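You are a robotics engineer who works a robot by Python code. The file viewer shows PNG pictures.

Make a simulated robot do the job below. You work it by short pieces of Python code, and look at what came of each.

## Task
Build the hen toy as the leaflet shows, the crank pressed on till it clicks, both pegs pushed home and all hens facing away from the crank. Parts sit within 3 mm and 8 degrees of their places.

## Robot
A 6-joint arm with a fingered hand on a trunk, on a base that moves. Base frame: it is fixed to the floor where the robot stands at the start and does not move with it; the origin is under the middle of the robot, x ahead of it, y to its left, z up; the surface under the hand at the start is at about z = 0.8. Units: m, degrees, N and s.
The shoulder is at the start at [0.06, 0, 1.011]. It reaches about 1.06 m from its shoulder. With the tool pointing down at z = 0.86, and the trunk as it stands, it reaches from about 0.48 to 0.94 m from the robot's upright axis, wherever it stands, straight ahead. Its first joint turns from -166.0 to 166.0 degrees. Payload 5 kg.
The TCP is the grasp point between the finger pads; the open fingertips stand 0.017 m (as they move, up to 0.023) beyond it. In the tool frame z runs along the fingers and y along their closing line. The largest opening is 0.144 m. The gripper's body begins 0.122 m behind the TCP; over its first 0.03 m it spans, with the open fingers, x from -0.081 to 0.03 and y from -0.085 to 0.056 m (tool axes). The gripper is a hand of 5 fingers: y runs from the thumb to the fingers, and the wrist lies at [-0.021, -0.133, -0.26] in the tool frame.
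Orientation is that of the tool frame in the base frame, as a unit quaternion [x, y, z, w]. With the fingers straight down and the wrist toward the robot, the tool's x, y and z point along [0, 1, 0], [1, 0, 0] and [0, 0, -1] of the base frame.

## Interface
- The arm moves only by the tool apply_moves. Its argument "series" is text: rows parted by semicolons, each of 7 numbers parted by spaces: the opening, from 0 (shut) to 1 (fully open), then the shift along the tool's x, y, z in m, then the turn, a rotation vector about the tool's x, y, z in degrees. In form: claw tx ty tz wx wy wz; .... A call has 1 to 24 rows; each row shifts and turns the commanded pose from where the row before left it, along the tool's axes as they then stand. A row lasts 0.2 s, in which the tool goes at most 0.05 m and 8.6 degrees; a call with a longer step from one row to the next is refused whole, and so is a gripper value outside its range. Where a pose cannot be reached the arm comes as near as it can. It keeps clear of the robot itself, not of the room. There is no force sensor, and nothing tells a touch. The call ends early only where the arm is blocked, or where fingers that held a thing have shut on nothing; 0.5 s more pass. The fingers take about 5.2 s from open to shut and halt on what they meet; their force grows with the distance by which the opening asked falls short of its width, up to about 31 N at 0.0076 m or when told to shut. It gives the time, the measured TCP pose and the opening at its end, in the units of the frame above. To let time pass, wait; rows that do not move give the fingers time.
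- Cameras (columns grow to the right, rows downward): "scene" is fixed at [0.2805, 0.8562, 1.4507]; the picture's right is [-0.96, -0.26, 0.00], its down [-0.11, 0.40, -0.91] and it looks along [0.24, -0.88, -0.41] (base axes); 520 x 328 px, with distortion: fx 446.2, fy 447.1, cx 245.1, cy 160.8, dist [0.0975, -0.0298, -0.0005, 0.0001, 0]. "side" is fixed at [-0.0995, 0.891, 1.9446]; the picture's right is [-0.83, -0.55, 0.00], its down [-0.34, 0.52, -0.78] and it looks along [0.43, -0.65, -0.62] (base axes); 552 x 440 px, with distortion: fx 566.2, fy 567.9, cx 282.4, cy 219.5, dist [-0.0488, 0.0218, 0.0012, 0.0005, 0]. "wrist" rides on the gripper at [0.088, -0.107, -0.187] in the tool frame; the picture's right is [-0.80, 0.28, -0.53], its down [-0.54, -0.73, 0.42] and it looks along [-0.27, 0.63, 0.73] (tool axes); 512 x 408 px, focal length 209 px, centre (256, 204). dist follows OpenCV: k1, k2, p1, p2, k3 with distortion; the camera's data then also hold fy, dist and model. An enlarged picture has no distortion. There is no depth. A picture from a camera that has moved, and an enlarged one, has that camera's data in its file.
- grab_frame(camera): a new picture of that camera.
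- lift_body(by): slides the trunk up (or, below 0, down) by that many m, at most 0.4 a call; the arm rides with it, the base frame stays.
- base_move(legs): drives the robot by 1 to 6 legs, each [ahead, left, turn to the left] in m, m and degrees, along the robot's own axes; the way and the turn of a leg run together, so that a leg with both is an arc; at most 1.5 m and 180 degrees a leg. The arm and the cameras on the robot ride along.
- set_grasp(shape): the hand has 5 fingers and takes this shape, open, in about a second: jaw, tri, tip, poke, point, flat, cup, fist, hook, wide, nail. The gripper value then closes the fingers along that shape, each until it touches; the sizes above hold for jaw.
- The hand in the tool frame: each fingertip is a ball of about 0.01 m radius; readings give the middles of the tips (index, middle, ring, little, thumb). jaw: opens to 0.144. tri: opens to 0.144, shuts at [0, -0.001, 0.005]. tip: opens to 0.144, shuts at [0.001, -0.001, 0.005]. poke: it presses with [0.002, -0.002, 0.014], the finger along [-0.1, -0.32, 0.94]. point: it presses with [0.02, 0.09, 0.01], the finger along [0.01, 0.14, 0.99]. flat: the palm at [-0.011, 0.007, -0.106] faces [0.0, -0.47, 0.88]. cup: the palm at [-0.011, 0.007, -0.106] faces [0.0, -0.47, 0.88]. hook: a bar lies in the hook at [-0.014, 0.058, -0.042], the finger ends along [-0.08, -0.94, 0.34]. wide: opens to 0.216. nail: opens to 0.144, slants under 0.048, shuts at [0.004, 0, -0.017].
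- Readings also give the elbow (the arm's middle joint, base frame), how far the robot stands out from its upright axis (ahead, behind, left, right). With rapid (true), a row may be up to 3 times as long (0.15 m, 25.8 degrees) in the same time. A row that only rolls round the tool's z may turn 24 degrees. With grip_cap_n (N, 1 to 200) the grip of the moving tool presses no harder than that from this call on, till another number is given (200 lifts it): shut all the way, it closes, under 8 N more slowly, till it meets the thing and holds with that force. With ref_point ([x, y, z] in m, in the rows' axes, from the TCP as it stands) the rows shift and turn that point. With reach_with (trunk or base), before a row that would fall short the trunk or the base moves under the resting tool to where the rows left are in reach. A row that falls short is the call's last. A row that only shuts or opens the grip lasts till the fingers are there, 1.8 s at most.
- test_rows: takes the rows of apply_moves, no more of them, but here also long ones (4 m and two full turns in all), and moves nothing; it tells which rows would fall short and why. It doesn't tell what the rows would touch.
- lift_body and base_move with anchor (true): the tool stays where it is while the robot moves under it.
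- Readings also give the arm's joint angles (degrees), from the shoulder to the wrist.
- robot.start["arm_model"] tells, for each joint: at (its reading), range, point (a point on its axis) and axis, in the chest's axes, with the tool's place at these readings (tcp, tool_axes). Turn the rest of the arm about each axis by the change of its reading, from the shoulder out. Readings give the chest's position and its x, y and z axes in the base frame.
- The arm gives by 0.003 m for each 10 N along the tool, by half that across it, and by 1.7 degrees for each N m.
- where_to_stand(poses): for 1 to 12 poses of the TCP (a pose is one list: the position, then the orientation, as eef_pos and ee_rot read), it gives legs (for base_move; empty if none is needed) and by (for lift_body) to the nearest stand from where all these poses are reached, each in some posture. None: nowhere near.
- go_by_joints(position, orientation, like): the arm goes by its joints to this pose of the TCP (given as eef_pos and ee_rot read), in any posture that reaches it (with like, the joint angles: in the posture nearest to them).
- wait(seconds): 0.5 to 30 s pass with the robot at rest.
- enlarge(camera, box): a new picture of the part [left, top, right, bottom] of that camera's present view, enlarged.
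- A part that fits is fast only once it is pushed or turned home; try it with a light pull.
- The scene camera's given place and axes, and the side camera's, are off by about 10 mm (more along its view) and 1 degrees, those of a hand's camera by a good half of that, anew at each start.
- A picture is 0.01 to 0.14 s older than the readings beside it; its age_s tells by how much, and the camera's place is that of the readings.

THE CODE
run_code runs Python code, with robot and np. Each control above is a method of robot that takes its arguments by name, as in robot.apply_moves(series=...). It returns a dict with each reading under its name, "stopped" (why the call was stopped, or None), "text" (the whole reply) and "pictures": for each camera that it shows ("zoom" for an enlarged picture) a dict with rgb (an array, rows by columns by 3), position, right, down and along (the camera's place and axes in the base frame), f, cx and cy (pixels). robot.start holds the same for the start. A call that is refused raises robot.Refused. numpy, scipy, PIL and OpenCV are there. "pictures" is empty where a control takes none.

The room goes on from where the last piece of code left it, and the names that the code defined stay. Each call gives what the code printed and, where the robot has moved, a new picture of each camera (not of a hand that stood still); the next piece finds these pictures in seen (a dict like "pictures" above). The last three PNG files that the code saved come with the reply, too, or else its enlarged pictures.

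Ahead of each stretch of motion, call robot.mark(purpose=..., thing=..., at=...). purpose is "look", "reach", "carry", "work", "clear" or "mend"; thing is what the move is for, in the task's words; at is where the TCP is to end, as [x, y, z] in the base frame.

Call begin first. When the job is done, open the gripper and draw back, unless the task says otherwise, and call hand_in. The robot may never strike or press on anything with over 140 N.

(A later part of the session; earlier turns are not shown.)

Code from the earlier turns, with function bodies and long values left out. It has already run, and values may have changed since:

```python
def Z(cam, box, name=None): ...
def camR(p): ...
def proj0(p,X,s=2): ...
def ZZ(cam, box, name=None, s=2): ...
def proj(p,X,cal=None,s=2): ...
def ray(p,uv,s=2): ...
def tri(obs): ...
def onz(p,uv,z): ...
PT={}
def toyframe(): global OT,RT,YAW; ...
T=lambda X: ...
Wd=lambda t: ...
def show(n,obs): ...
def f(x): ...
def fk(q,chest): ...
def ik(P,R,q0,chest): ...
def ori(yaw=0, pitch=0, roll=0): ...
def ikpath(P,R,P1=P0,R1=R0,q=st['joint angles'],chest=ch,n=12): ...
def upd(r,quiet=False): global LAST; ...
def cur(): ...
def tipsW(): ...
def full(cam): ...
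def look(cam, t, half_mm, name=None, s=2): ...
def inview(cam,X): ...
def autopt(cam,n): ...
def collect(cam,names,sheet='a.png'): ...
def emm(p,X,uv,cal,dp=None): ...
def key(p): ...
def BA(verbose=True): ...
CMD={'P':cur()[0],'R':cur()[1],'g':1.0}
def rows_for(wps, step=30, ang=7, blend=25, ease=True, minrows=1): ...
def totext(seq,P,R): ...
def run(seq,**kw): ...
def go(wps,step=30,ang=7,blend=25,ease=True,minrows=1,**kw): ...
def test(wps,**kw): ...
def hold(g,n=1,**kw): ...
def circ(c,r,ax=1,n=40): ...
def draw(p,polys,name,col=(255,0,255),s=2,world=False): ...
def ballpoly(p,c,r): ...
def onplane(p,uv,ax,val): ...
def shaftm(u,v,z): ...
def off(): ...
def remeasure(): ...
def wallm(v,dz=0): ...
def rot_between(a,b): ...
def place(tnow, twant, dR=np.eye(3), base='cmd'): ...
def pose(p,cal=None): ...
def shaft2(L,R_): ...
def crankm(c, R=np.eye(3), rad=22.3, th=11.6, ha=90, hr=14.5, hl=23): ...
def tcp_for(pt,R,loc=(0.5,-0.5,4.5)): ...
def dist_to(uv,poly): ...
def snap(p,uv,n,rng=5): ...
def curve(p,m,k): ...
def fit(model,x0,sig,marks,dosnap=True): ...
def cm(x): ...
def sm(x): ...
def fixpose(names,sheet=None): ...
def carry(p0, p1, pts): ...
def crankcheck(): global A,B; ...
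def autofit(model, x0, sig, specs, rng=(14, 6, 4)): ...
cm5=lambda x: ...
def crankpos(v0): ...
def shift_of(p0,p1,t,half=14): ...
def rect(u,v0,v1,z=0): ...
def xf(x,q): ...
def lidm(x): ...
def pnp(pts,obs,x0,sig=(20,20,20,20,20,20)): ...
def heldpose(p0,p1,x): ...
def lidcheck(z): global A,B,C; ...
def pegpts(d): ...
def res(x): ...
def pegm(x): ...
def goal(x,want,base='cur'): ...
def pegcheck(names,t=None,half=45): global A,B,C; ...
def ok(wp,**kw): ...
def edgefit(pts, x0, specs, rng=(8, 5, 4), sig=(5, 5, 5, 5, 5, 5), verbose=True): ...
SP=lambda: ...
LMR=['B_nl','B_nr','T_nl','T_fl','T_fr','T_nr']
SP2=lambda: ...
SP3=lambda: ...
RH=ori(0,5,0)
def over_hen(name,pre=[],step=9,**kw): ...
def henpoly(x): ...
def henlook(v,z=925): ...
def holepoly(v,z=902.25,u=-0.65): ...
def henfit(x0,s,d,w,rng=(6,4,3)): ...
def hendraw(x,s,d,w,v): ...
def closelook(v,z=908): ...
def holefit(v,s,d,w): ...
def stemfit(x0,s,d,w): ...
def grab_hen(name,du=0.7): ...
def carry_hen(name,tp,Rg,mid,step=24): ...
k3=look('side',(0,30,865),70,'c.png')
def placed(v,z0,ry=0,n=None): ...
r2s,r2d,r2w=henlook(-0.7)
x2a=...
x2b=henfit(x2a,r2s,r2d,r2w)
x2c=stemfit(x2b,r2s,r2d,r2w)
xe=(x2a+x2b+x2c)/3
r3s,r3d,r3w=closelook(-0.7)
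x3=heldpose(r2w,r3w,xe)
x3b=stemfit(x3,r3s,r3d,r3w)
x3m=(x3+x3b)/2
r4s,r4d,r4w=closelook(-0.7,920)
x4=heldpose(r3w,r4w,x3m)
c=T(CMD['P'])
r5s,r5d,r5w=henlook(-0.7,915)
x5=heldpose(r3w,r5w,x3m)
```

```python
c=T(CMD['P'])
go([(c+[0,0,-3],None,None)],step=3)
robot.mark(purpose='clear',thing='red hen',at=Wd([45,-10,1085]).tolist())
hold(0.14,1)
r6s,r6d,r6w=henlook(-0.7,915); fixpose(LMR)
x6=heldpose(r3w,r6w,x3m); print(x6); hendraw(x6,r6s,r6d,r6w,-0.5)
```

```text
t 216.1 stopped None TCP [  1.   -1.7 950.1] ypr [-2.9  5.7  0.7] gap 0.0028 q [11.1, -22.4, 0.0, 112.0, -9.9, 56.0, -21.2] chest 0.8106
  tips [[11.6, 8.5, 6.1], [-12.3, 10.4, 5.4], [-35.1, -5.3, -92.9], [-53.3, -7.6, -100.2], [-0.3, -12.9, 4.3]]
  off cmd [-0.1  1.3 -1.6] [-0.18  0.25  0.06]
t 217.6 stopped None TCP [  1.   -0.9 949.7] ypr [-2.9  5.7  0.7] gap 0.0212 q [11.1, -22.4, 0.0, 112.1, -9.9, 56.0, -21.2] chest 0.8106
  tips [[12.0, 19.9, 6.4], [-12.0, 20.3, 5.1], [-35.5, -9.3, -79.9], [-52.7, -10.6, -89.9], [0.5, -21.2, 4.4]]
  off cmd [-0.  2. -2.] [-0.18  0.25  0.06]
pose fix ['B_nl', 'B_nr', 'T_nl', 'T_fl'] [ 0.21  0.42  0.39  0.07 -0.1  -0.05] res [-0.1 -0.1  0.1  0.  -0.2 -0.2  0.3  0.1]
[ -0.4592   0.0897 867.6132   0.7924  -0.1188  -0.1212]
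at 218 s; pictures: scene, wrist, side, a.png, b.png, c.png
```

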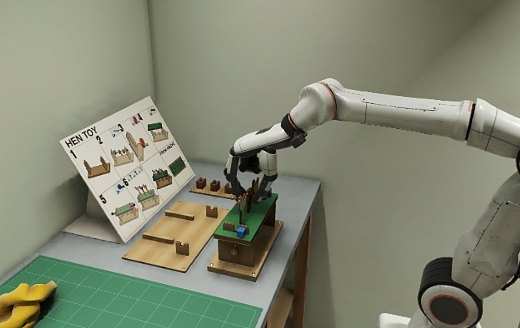

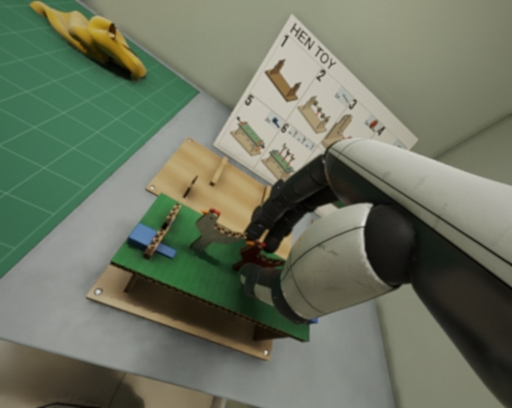

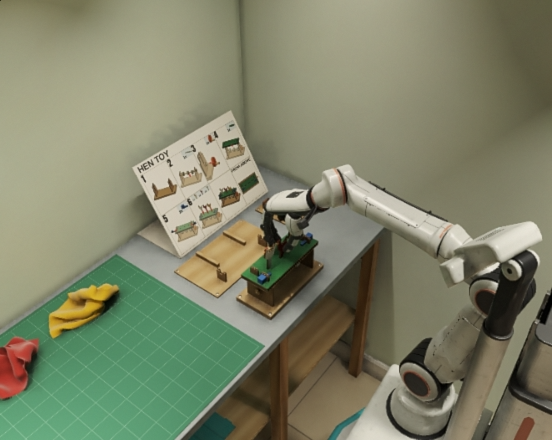

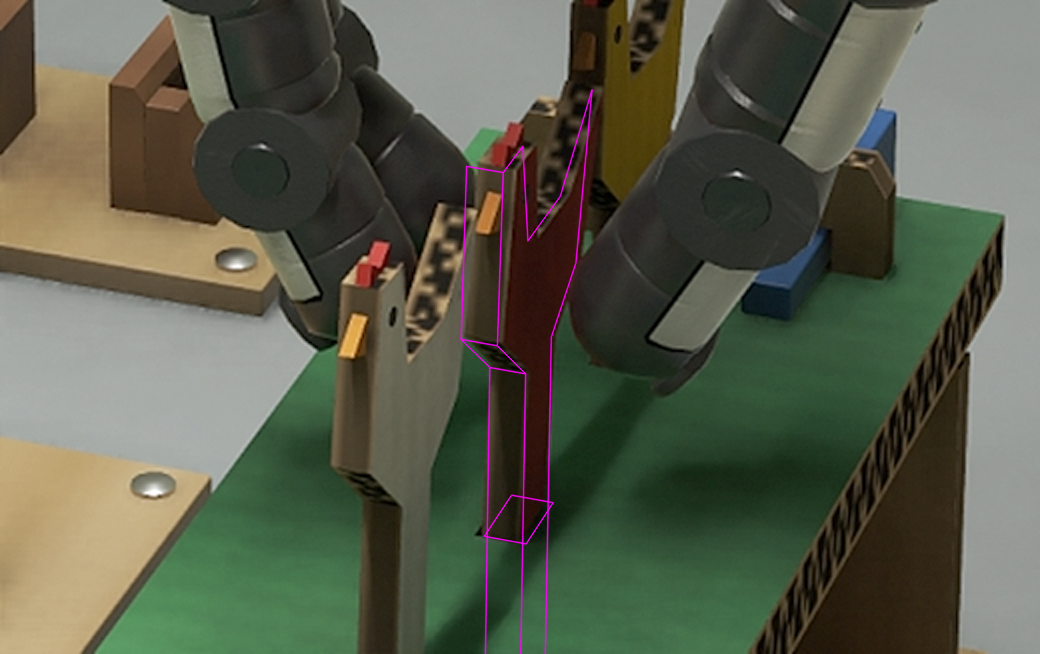

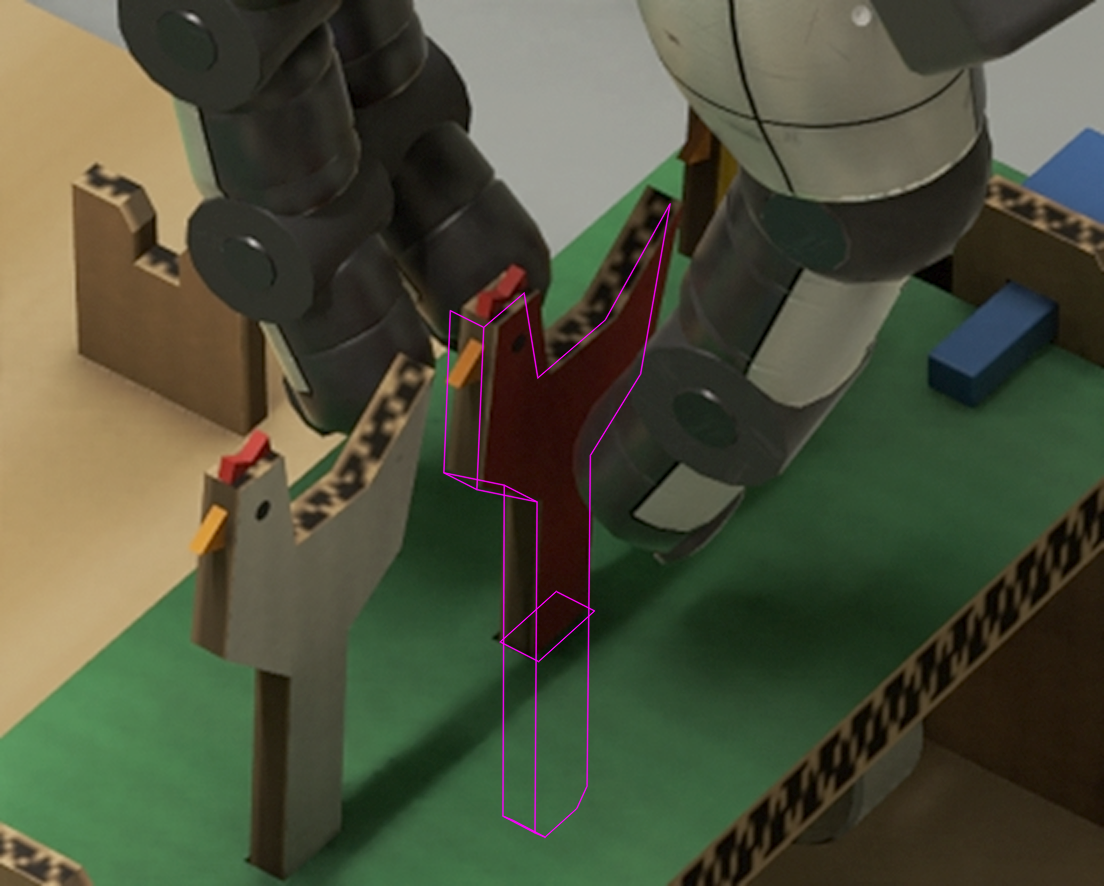

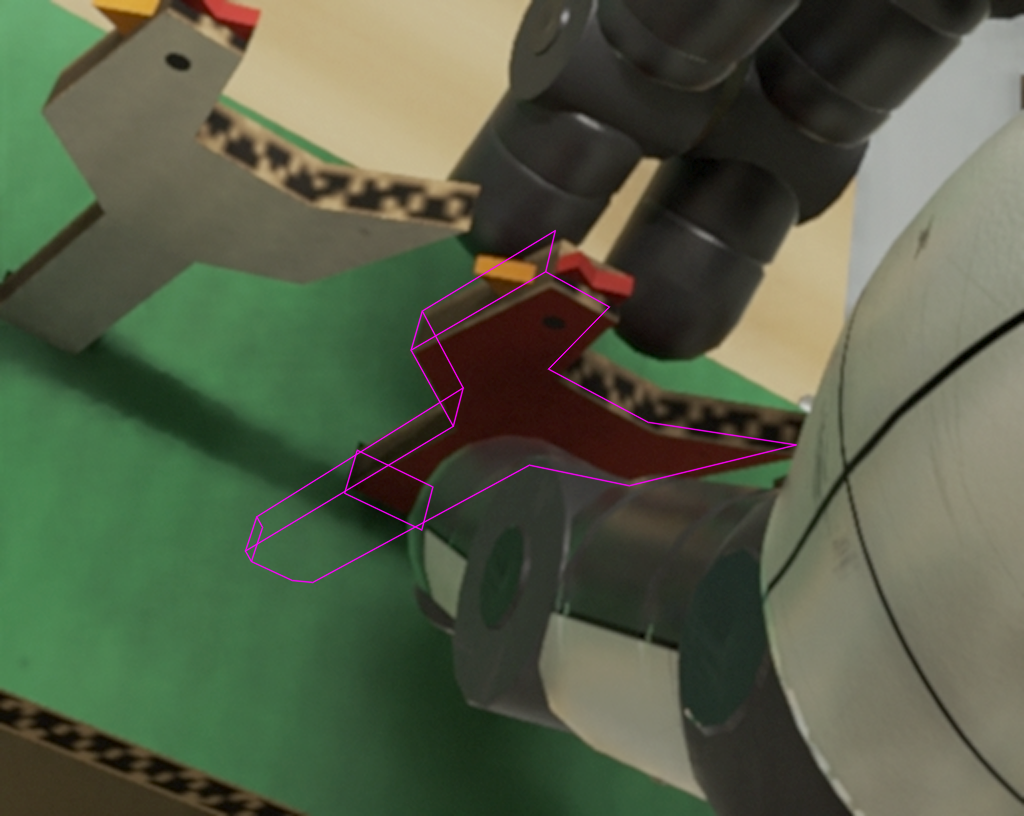

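```python
c=T(CMD['P']); end=np.array([15,-215,1075.])
robot.mark(purpose='clear',thing='hen toy',at=Wd(end).tolist())
wp=[(c+[-1,0,20],None,0.16),(c+[-1,0,72],None,0.25),(np.array([8,-70,1058.]),RH,0.55),(end,RH,1.0)]
print(len(rows_for(wp,step=15,blend=18)))
if ok(wp,step=15,blend=18): go(wp,step=15,blend=18)
f1=look('side',(0,0,895),150,'a.png'); f2=look('scene',(0,20,895),150,'b.png'); f3=look('wrist',(0,-40,890),170,'c.png')
```

```text
21
every row is in reach
t 222.5 stopped None TCP [  16.4 -212.5 1072.4] ypr [0.  5.3 0.2] gap 0.1366 q [42.1, -0.7, 0.0, 74.1, 0.8, 86.9, -63.7] chest 0.8106
  tips [[13.2, 80.9, 4.6], [-12.0, 82.0, 6.1], [-34.7, -10.3, -77.9], [-50.6, -12.3, -87.7], [-0.1, -82.8, 2.9]]
  off cmd [ 1.4  2.5 -2.6] [-0.26  0.25 -0.05]
at 228 s; pictures: scene, wrist, side, a.png, b.png, c.png
```

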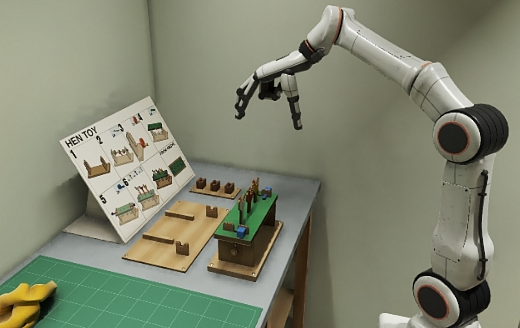

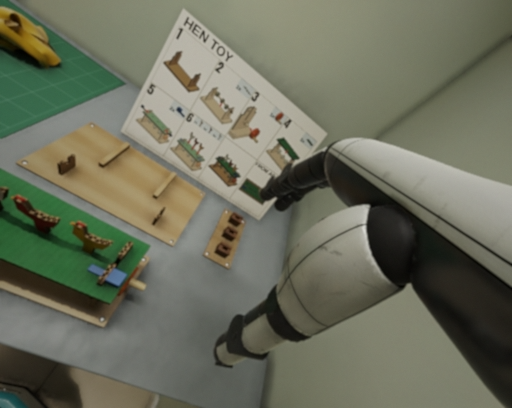

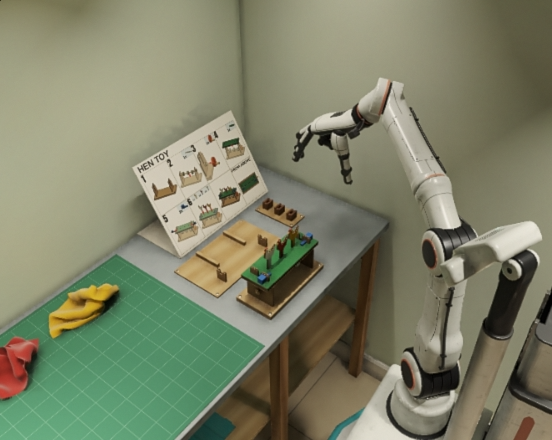

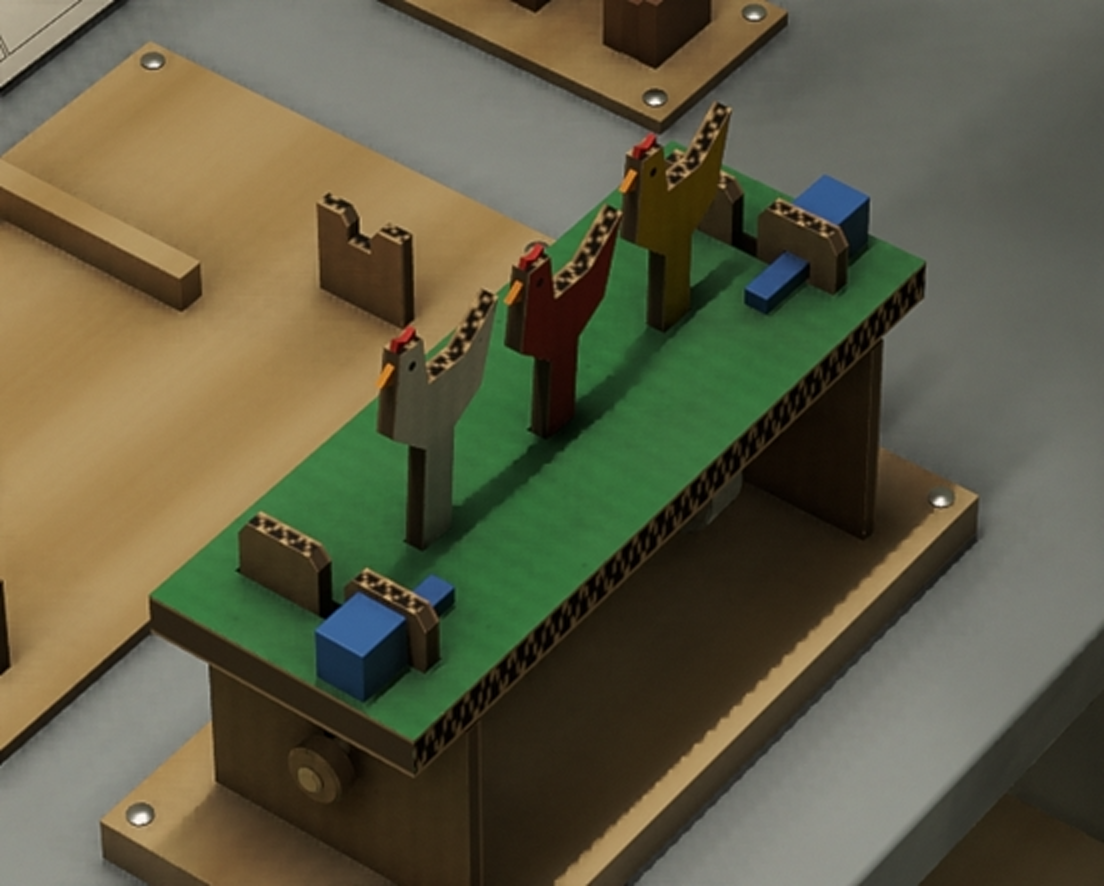

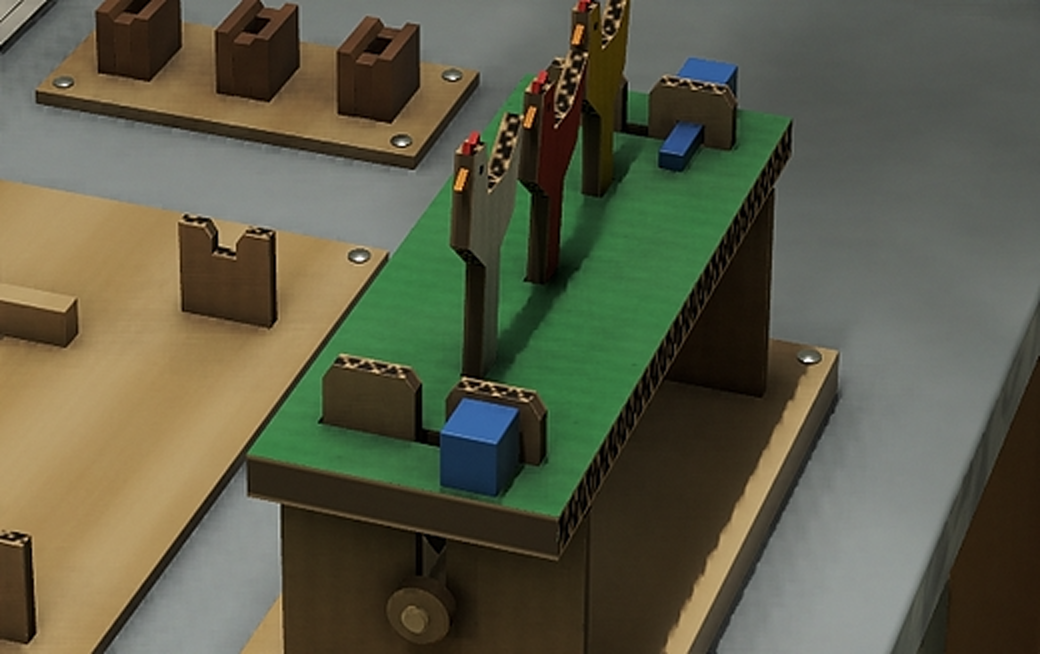

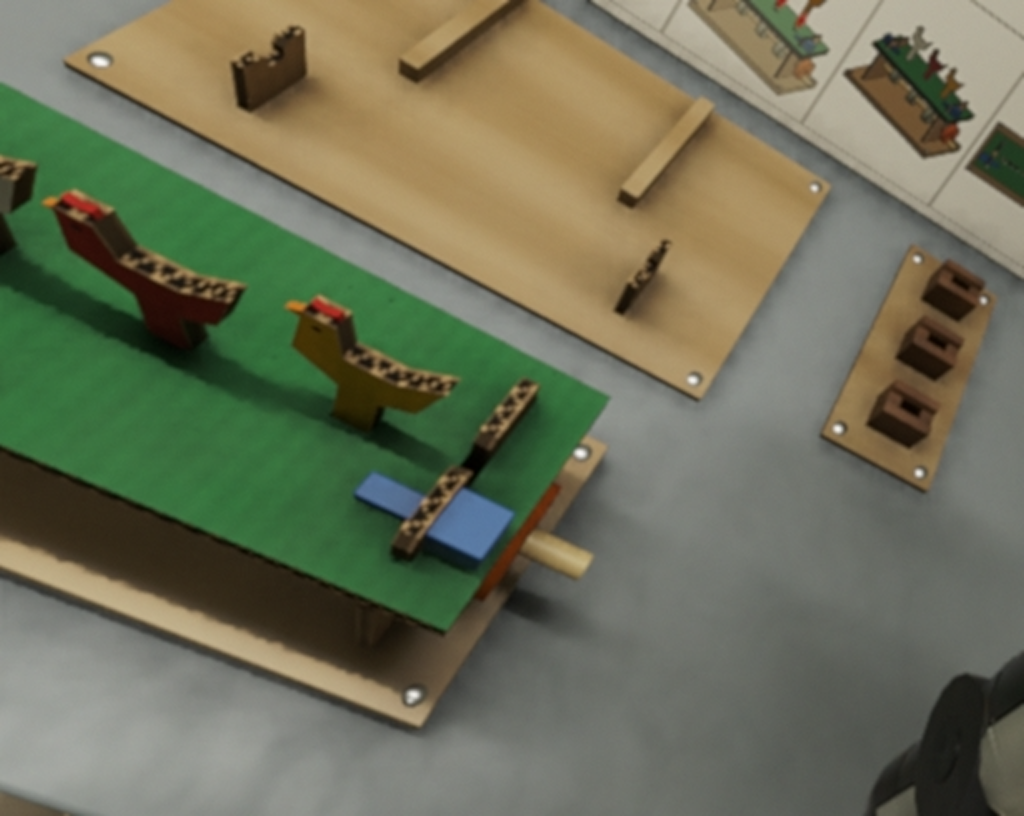

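```python
xW=placed(53.4,875.5,-1.8); xR=placed(-0.7,867.6,-2.0); xY=placed(-54.8,866.3,2.4)
fixpose(LMR)
g1=look('side',(-10,100,880),40,'a.png'); g2=look('scene',(-10,100,880),40,'b.png'); g3=look('wrist',(-15,-100,895),45,'c.png')
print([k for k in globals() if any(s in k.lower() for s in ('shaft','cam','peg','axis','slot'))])
print({k:np.round(T(v),1).tolist() for k,v in PT.items()})
```

```text
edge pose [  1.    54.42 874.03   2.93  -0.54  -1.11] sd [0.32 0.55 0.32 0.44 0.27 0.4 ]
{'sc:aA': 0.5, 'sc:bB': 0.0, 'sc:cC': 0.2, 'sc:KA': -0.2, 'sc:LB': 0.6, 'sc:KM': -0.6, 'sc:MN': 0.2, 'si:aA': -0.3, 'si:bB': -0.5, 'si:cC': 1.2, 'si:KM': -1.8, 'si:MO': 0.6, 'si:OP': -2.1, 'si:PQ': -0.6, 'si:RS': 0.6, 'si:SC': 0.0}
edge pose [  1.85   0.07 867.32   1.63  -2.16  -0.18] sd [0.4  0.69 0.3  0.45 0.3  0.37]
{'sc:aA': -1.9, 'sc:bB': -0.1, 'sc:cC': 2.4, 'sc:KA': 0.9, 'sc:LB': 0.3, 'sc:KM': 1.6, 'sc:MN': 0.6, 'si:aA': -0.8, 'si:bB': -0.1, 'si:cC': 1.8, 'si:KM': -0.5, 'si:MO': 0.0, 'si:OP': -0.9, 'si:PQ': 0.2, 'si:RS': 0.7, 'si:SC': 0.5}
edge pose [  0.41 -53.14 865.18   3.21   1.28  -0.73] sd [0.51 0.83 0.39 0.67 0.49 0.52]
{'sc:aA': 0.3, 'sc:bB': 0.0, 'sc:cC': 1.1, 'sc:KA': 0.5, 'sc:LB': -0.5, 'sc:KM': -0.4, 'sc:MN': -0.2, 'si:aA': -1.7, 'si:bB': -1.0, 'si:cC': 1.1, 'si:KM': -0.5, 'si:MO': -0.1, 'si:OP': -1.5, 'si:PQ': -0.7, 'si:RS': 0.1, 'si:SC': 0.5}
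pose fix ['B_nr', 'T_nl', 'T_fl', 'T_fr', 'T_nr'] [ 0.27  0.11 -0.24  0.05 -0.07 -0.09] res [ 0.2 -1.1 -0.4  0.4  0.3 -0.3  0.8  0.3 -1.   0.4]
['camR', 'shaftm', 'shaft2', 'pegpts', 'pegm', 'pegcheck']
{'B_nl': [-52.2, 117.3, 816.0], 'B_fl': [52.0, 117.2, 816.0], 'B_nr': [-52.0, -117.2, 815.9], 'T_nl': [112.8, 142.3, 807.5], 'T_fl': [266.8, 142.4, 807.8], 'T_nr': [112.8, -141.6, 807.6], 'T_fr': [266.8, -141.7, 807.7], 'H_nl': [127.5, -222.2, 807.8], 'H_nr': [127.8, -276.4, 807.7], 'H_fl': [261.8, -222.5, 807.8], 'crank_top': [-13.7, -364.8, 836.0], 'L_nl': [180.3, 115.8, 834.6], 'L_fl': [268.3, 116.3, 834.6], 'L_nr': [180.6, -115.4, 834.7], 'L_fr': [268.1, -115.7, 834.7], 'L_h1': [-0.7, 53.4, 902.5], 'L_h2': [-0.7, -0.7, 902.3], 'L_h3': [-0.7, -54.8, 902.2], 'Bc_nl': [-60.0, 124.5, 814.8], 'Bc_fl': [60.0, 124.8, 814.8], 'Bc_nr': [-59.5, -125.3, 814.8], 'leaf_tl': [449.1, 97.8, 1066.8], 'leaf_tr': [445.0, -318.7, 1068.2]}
at 259 s; pictures: a.png, b.png, c.png
```

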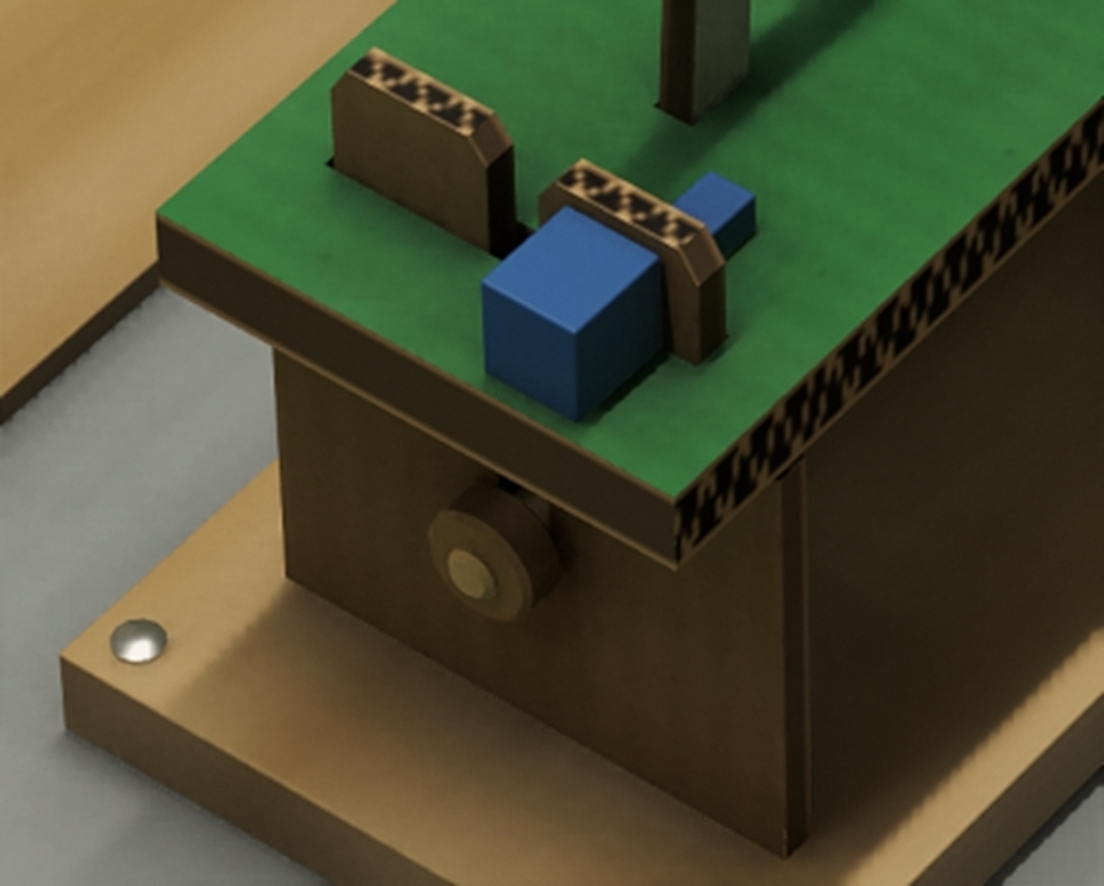

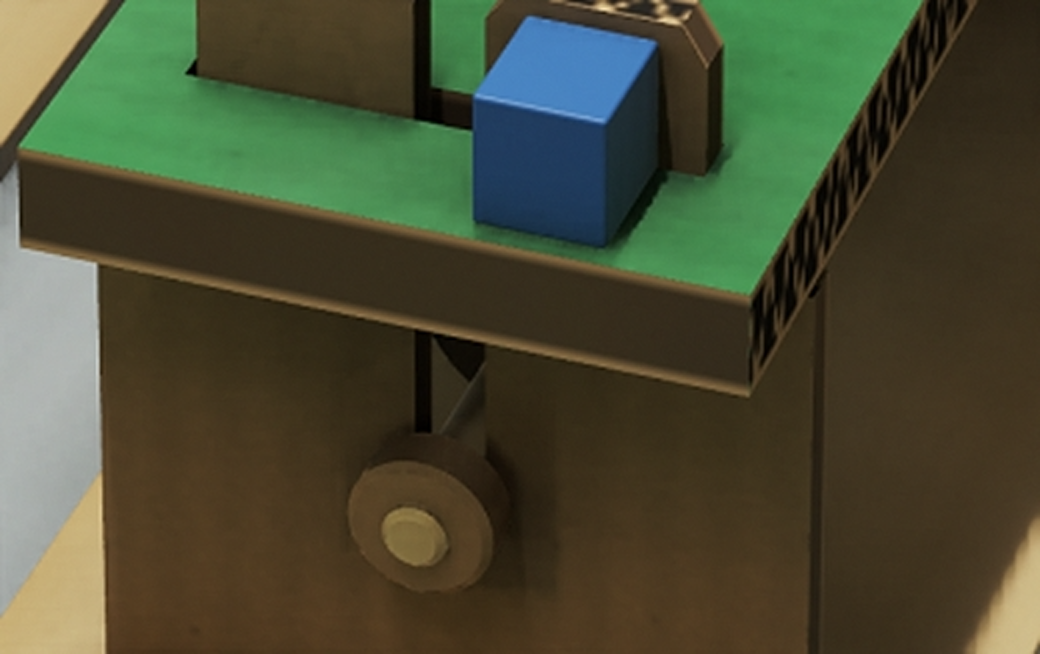

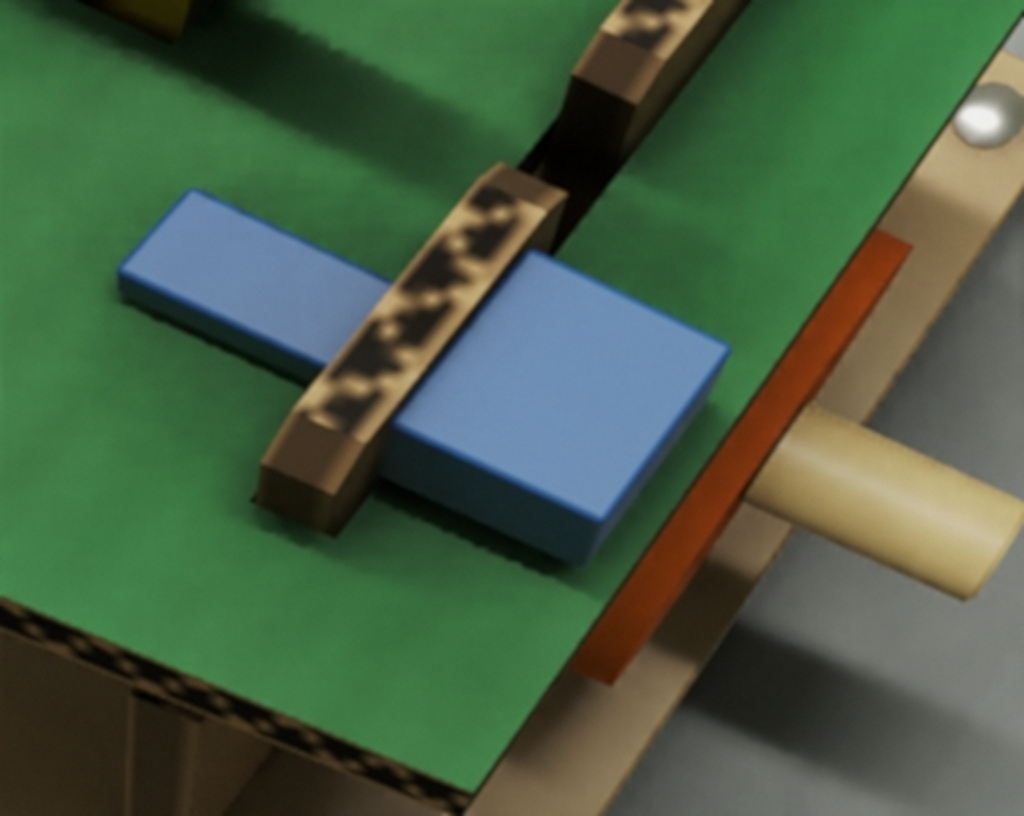

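```python
X=show('shaft left end',[(g1,(467,573)),(g2,(412,539))]); z=T(X)[2]
print('earlier left end',onplane(k3,(200,839),1,T(X)[1]))
print('crank rim',onplane(g3,(913,246),2,z),onplane(g3,(612,685),2,z))
show('left peg head outer corner',[(g1,(574,333)),(g2,(606,121))]); X=show('left peg head inner corner',[(g1,(659,255)),(g2,(657,41))])
zp=T(X)[2]
print('right peg head',[np.round(onplane(g3,uv,2,zp),1) for uv in ((394,426),(533,250),(730,347),(601,521))])
show('lid corner',[(g1,(678,498)),(g2,(751,296))]); show('lid corner',[(g1,(157,212)),(g2,(19,148))])
```

```text
shaft left end [  0.7 106.2 852.4] [2.3, 2.6]
earlier left end [ -0.0664 106.1848 852.6557]
crank rim [  24.239  -119.1384  852.4411] [ -22.9807 -119.3073  852.4411]
left peg head outer corner [-25.5 113.3 919.5] [0.7, 0.8]
left peg head inner corner [-25.2  95.  918.9] [1.3, 1.5]
right peg head [array([-25.2, -95.7, 918.9]), array([ -9.4, -95.8, 918.9]), array([  -9.8, -113.2,  918.9]), array([ -25.4, -112.9,  918.9])]
lid corner [-43.2 114.6 901.1] [0.3, 0.3]
lid corner [ 44.8 115.1 901.6] [0.4, 0.5]
at 259 s; pictures: none, as the robot has not moved
```

Request:
hand_in()

```text
Handed in.
```

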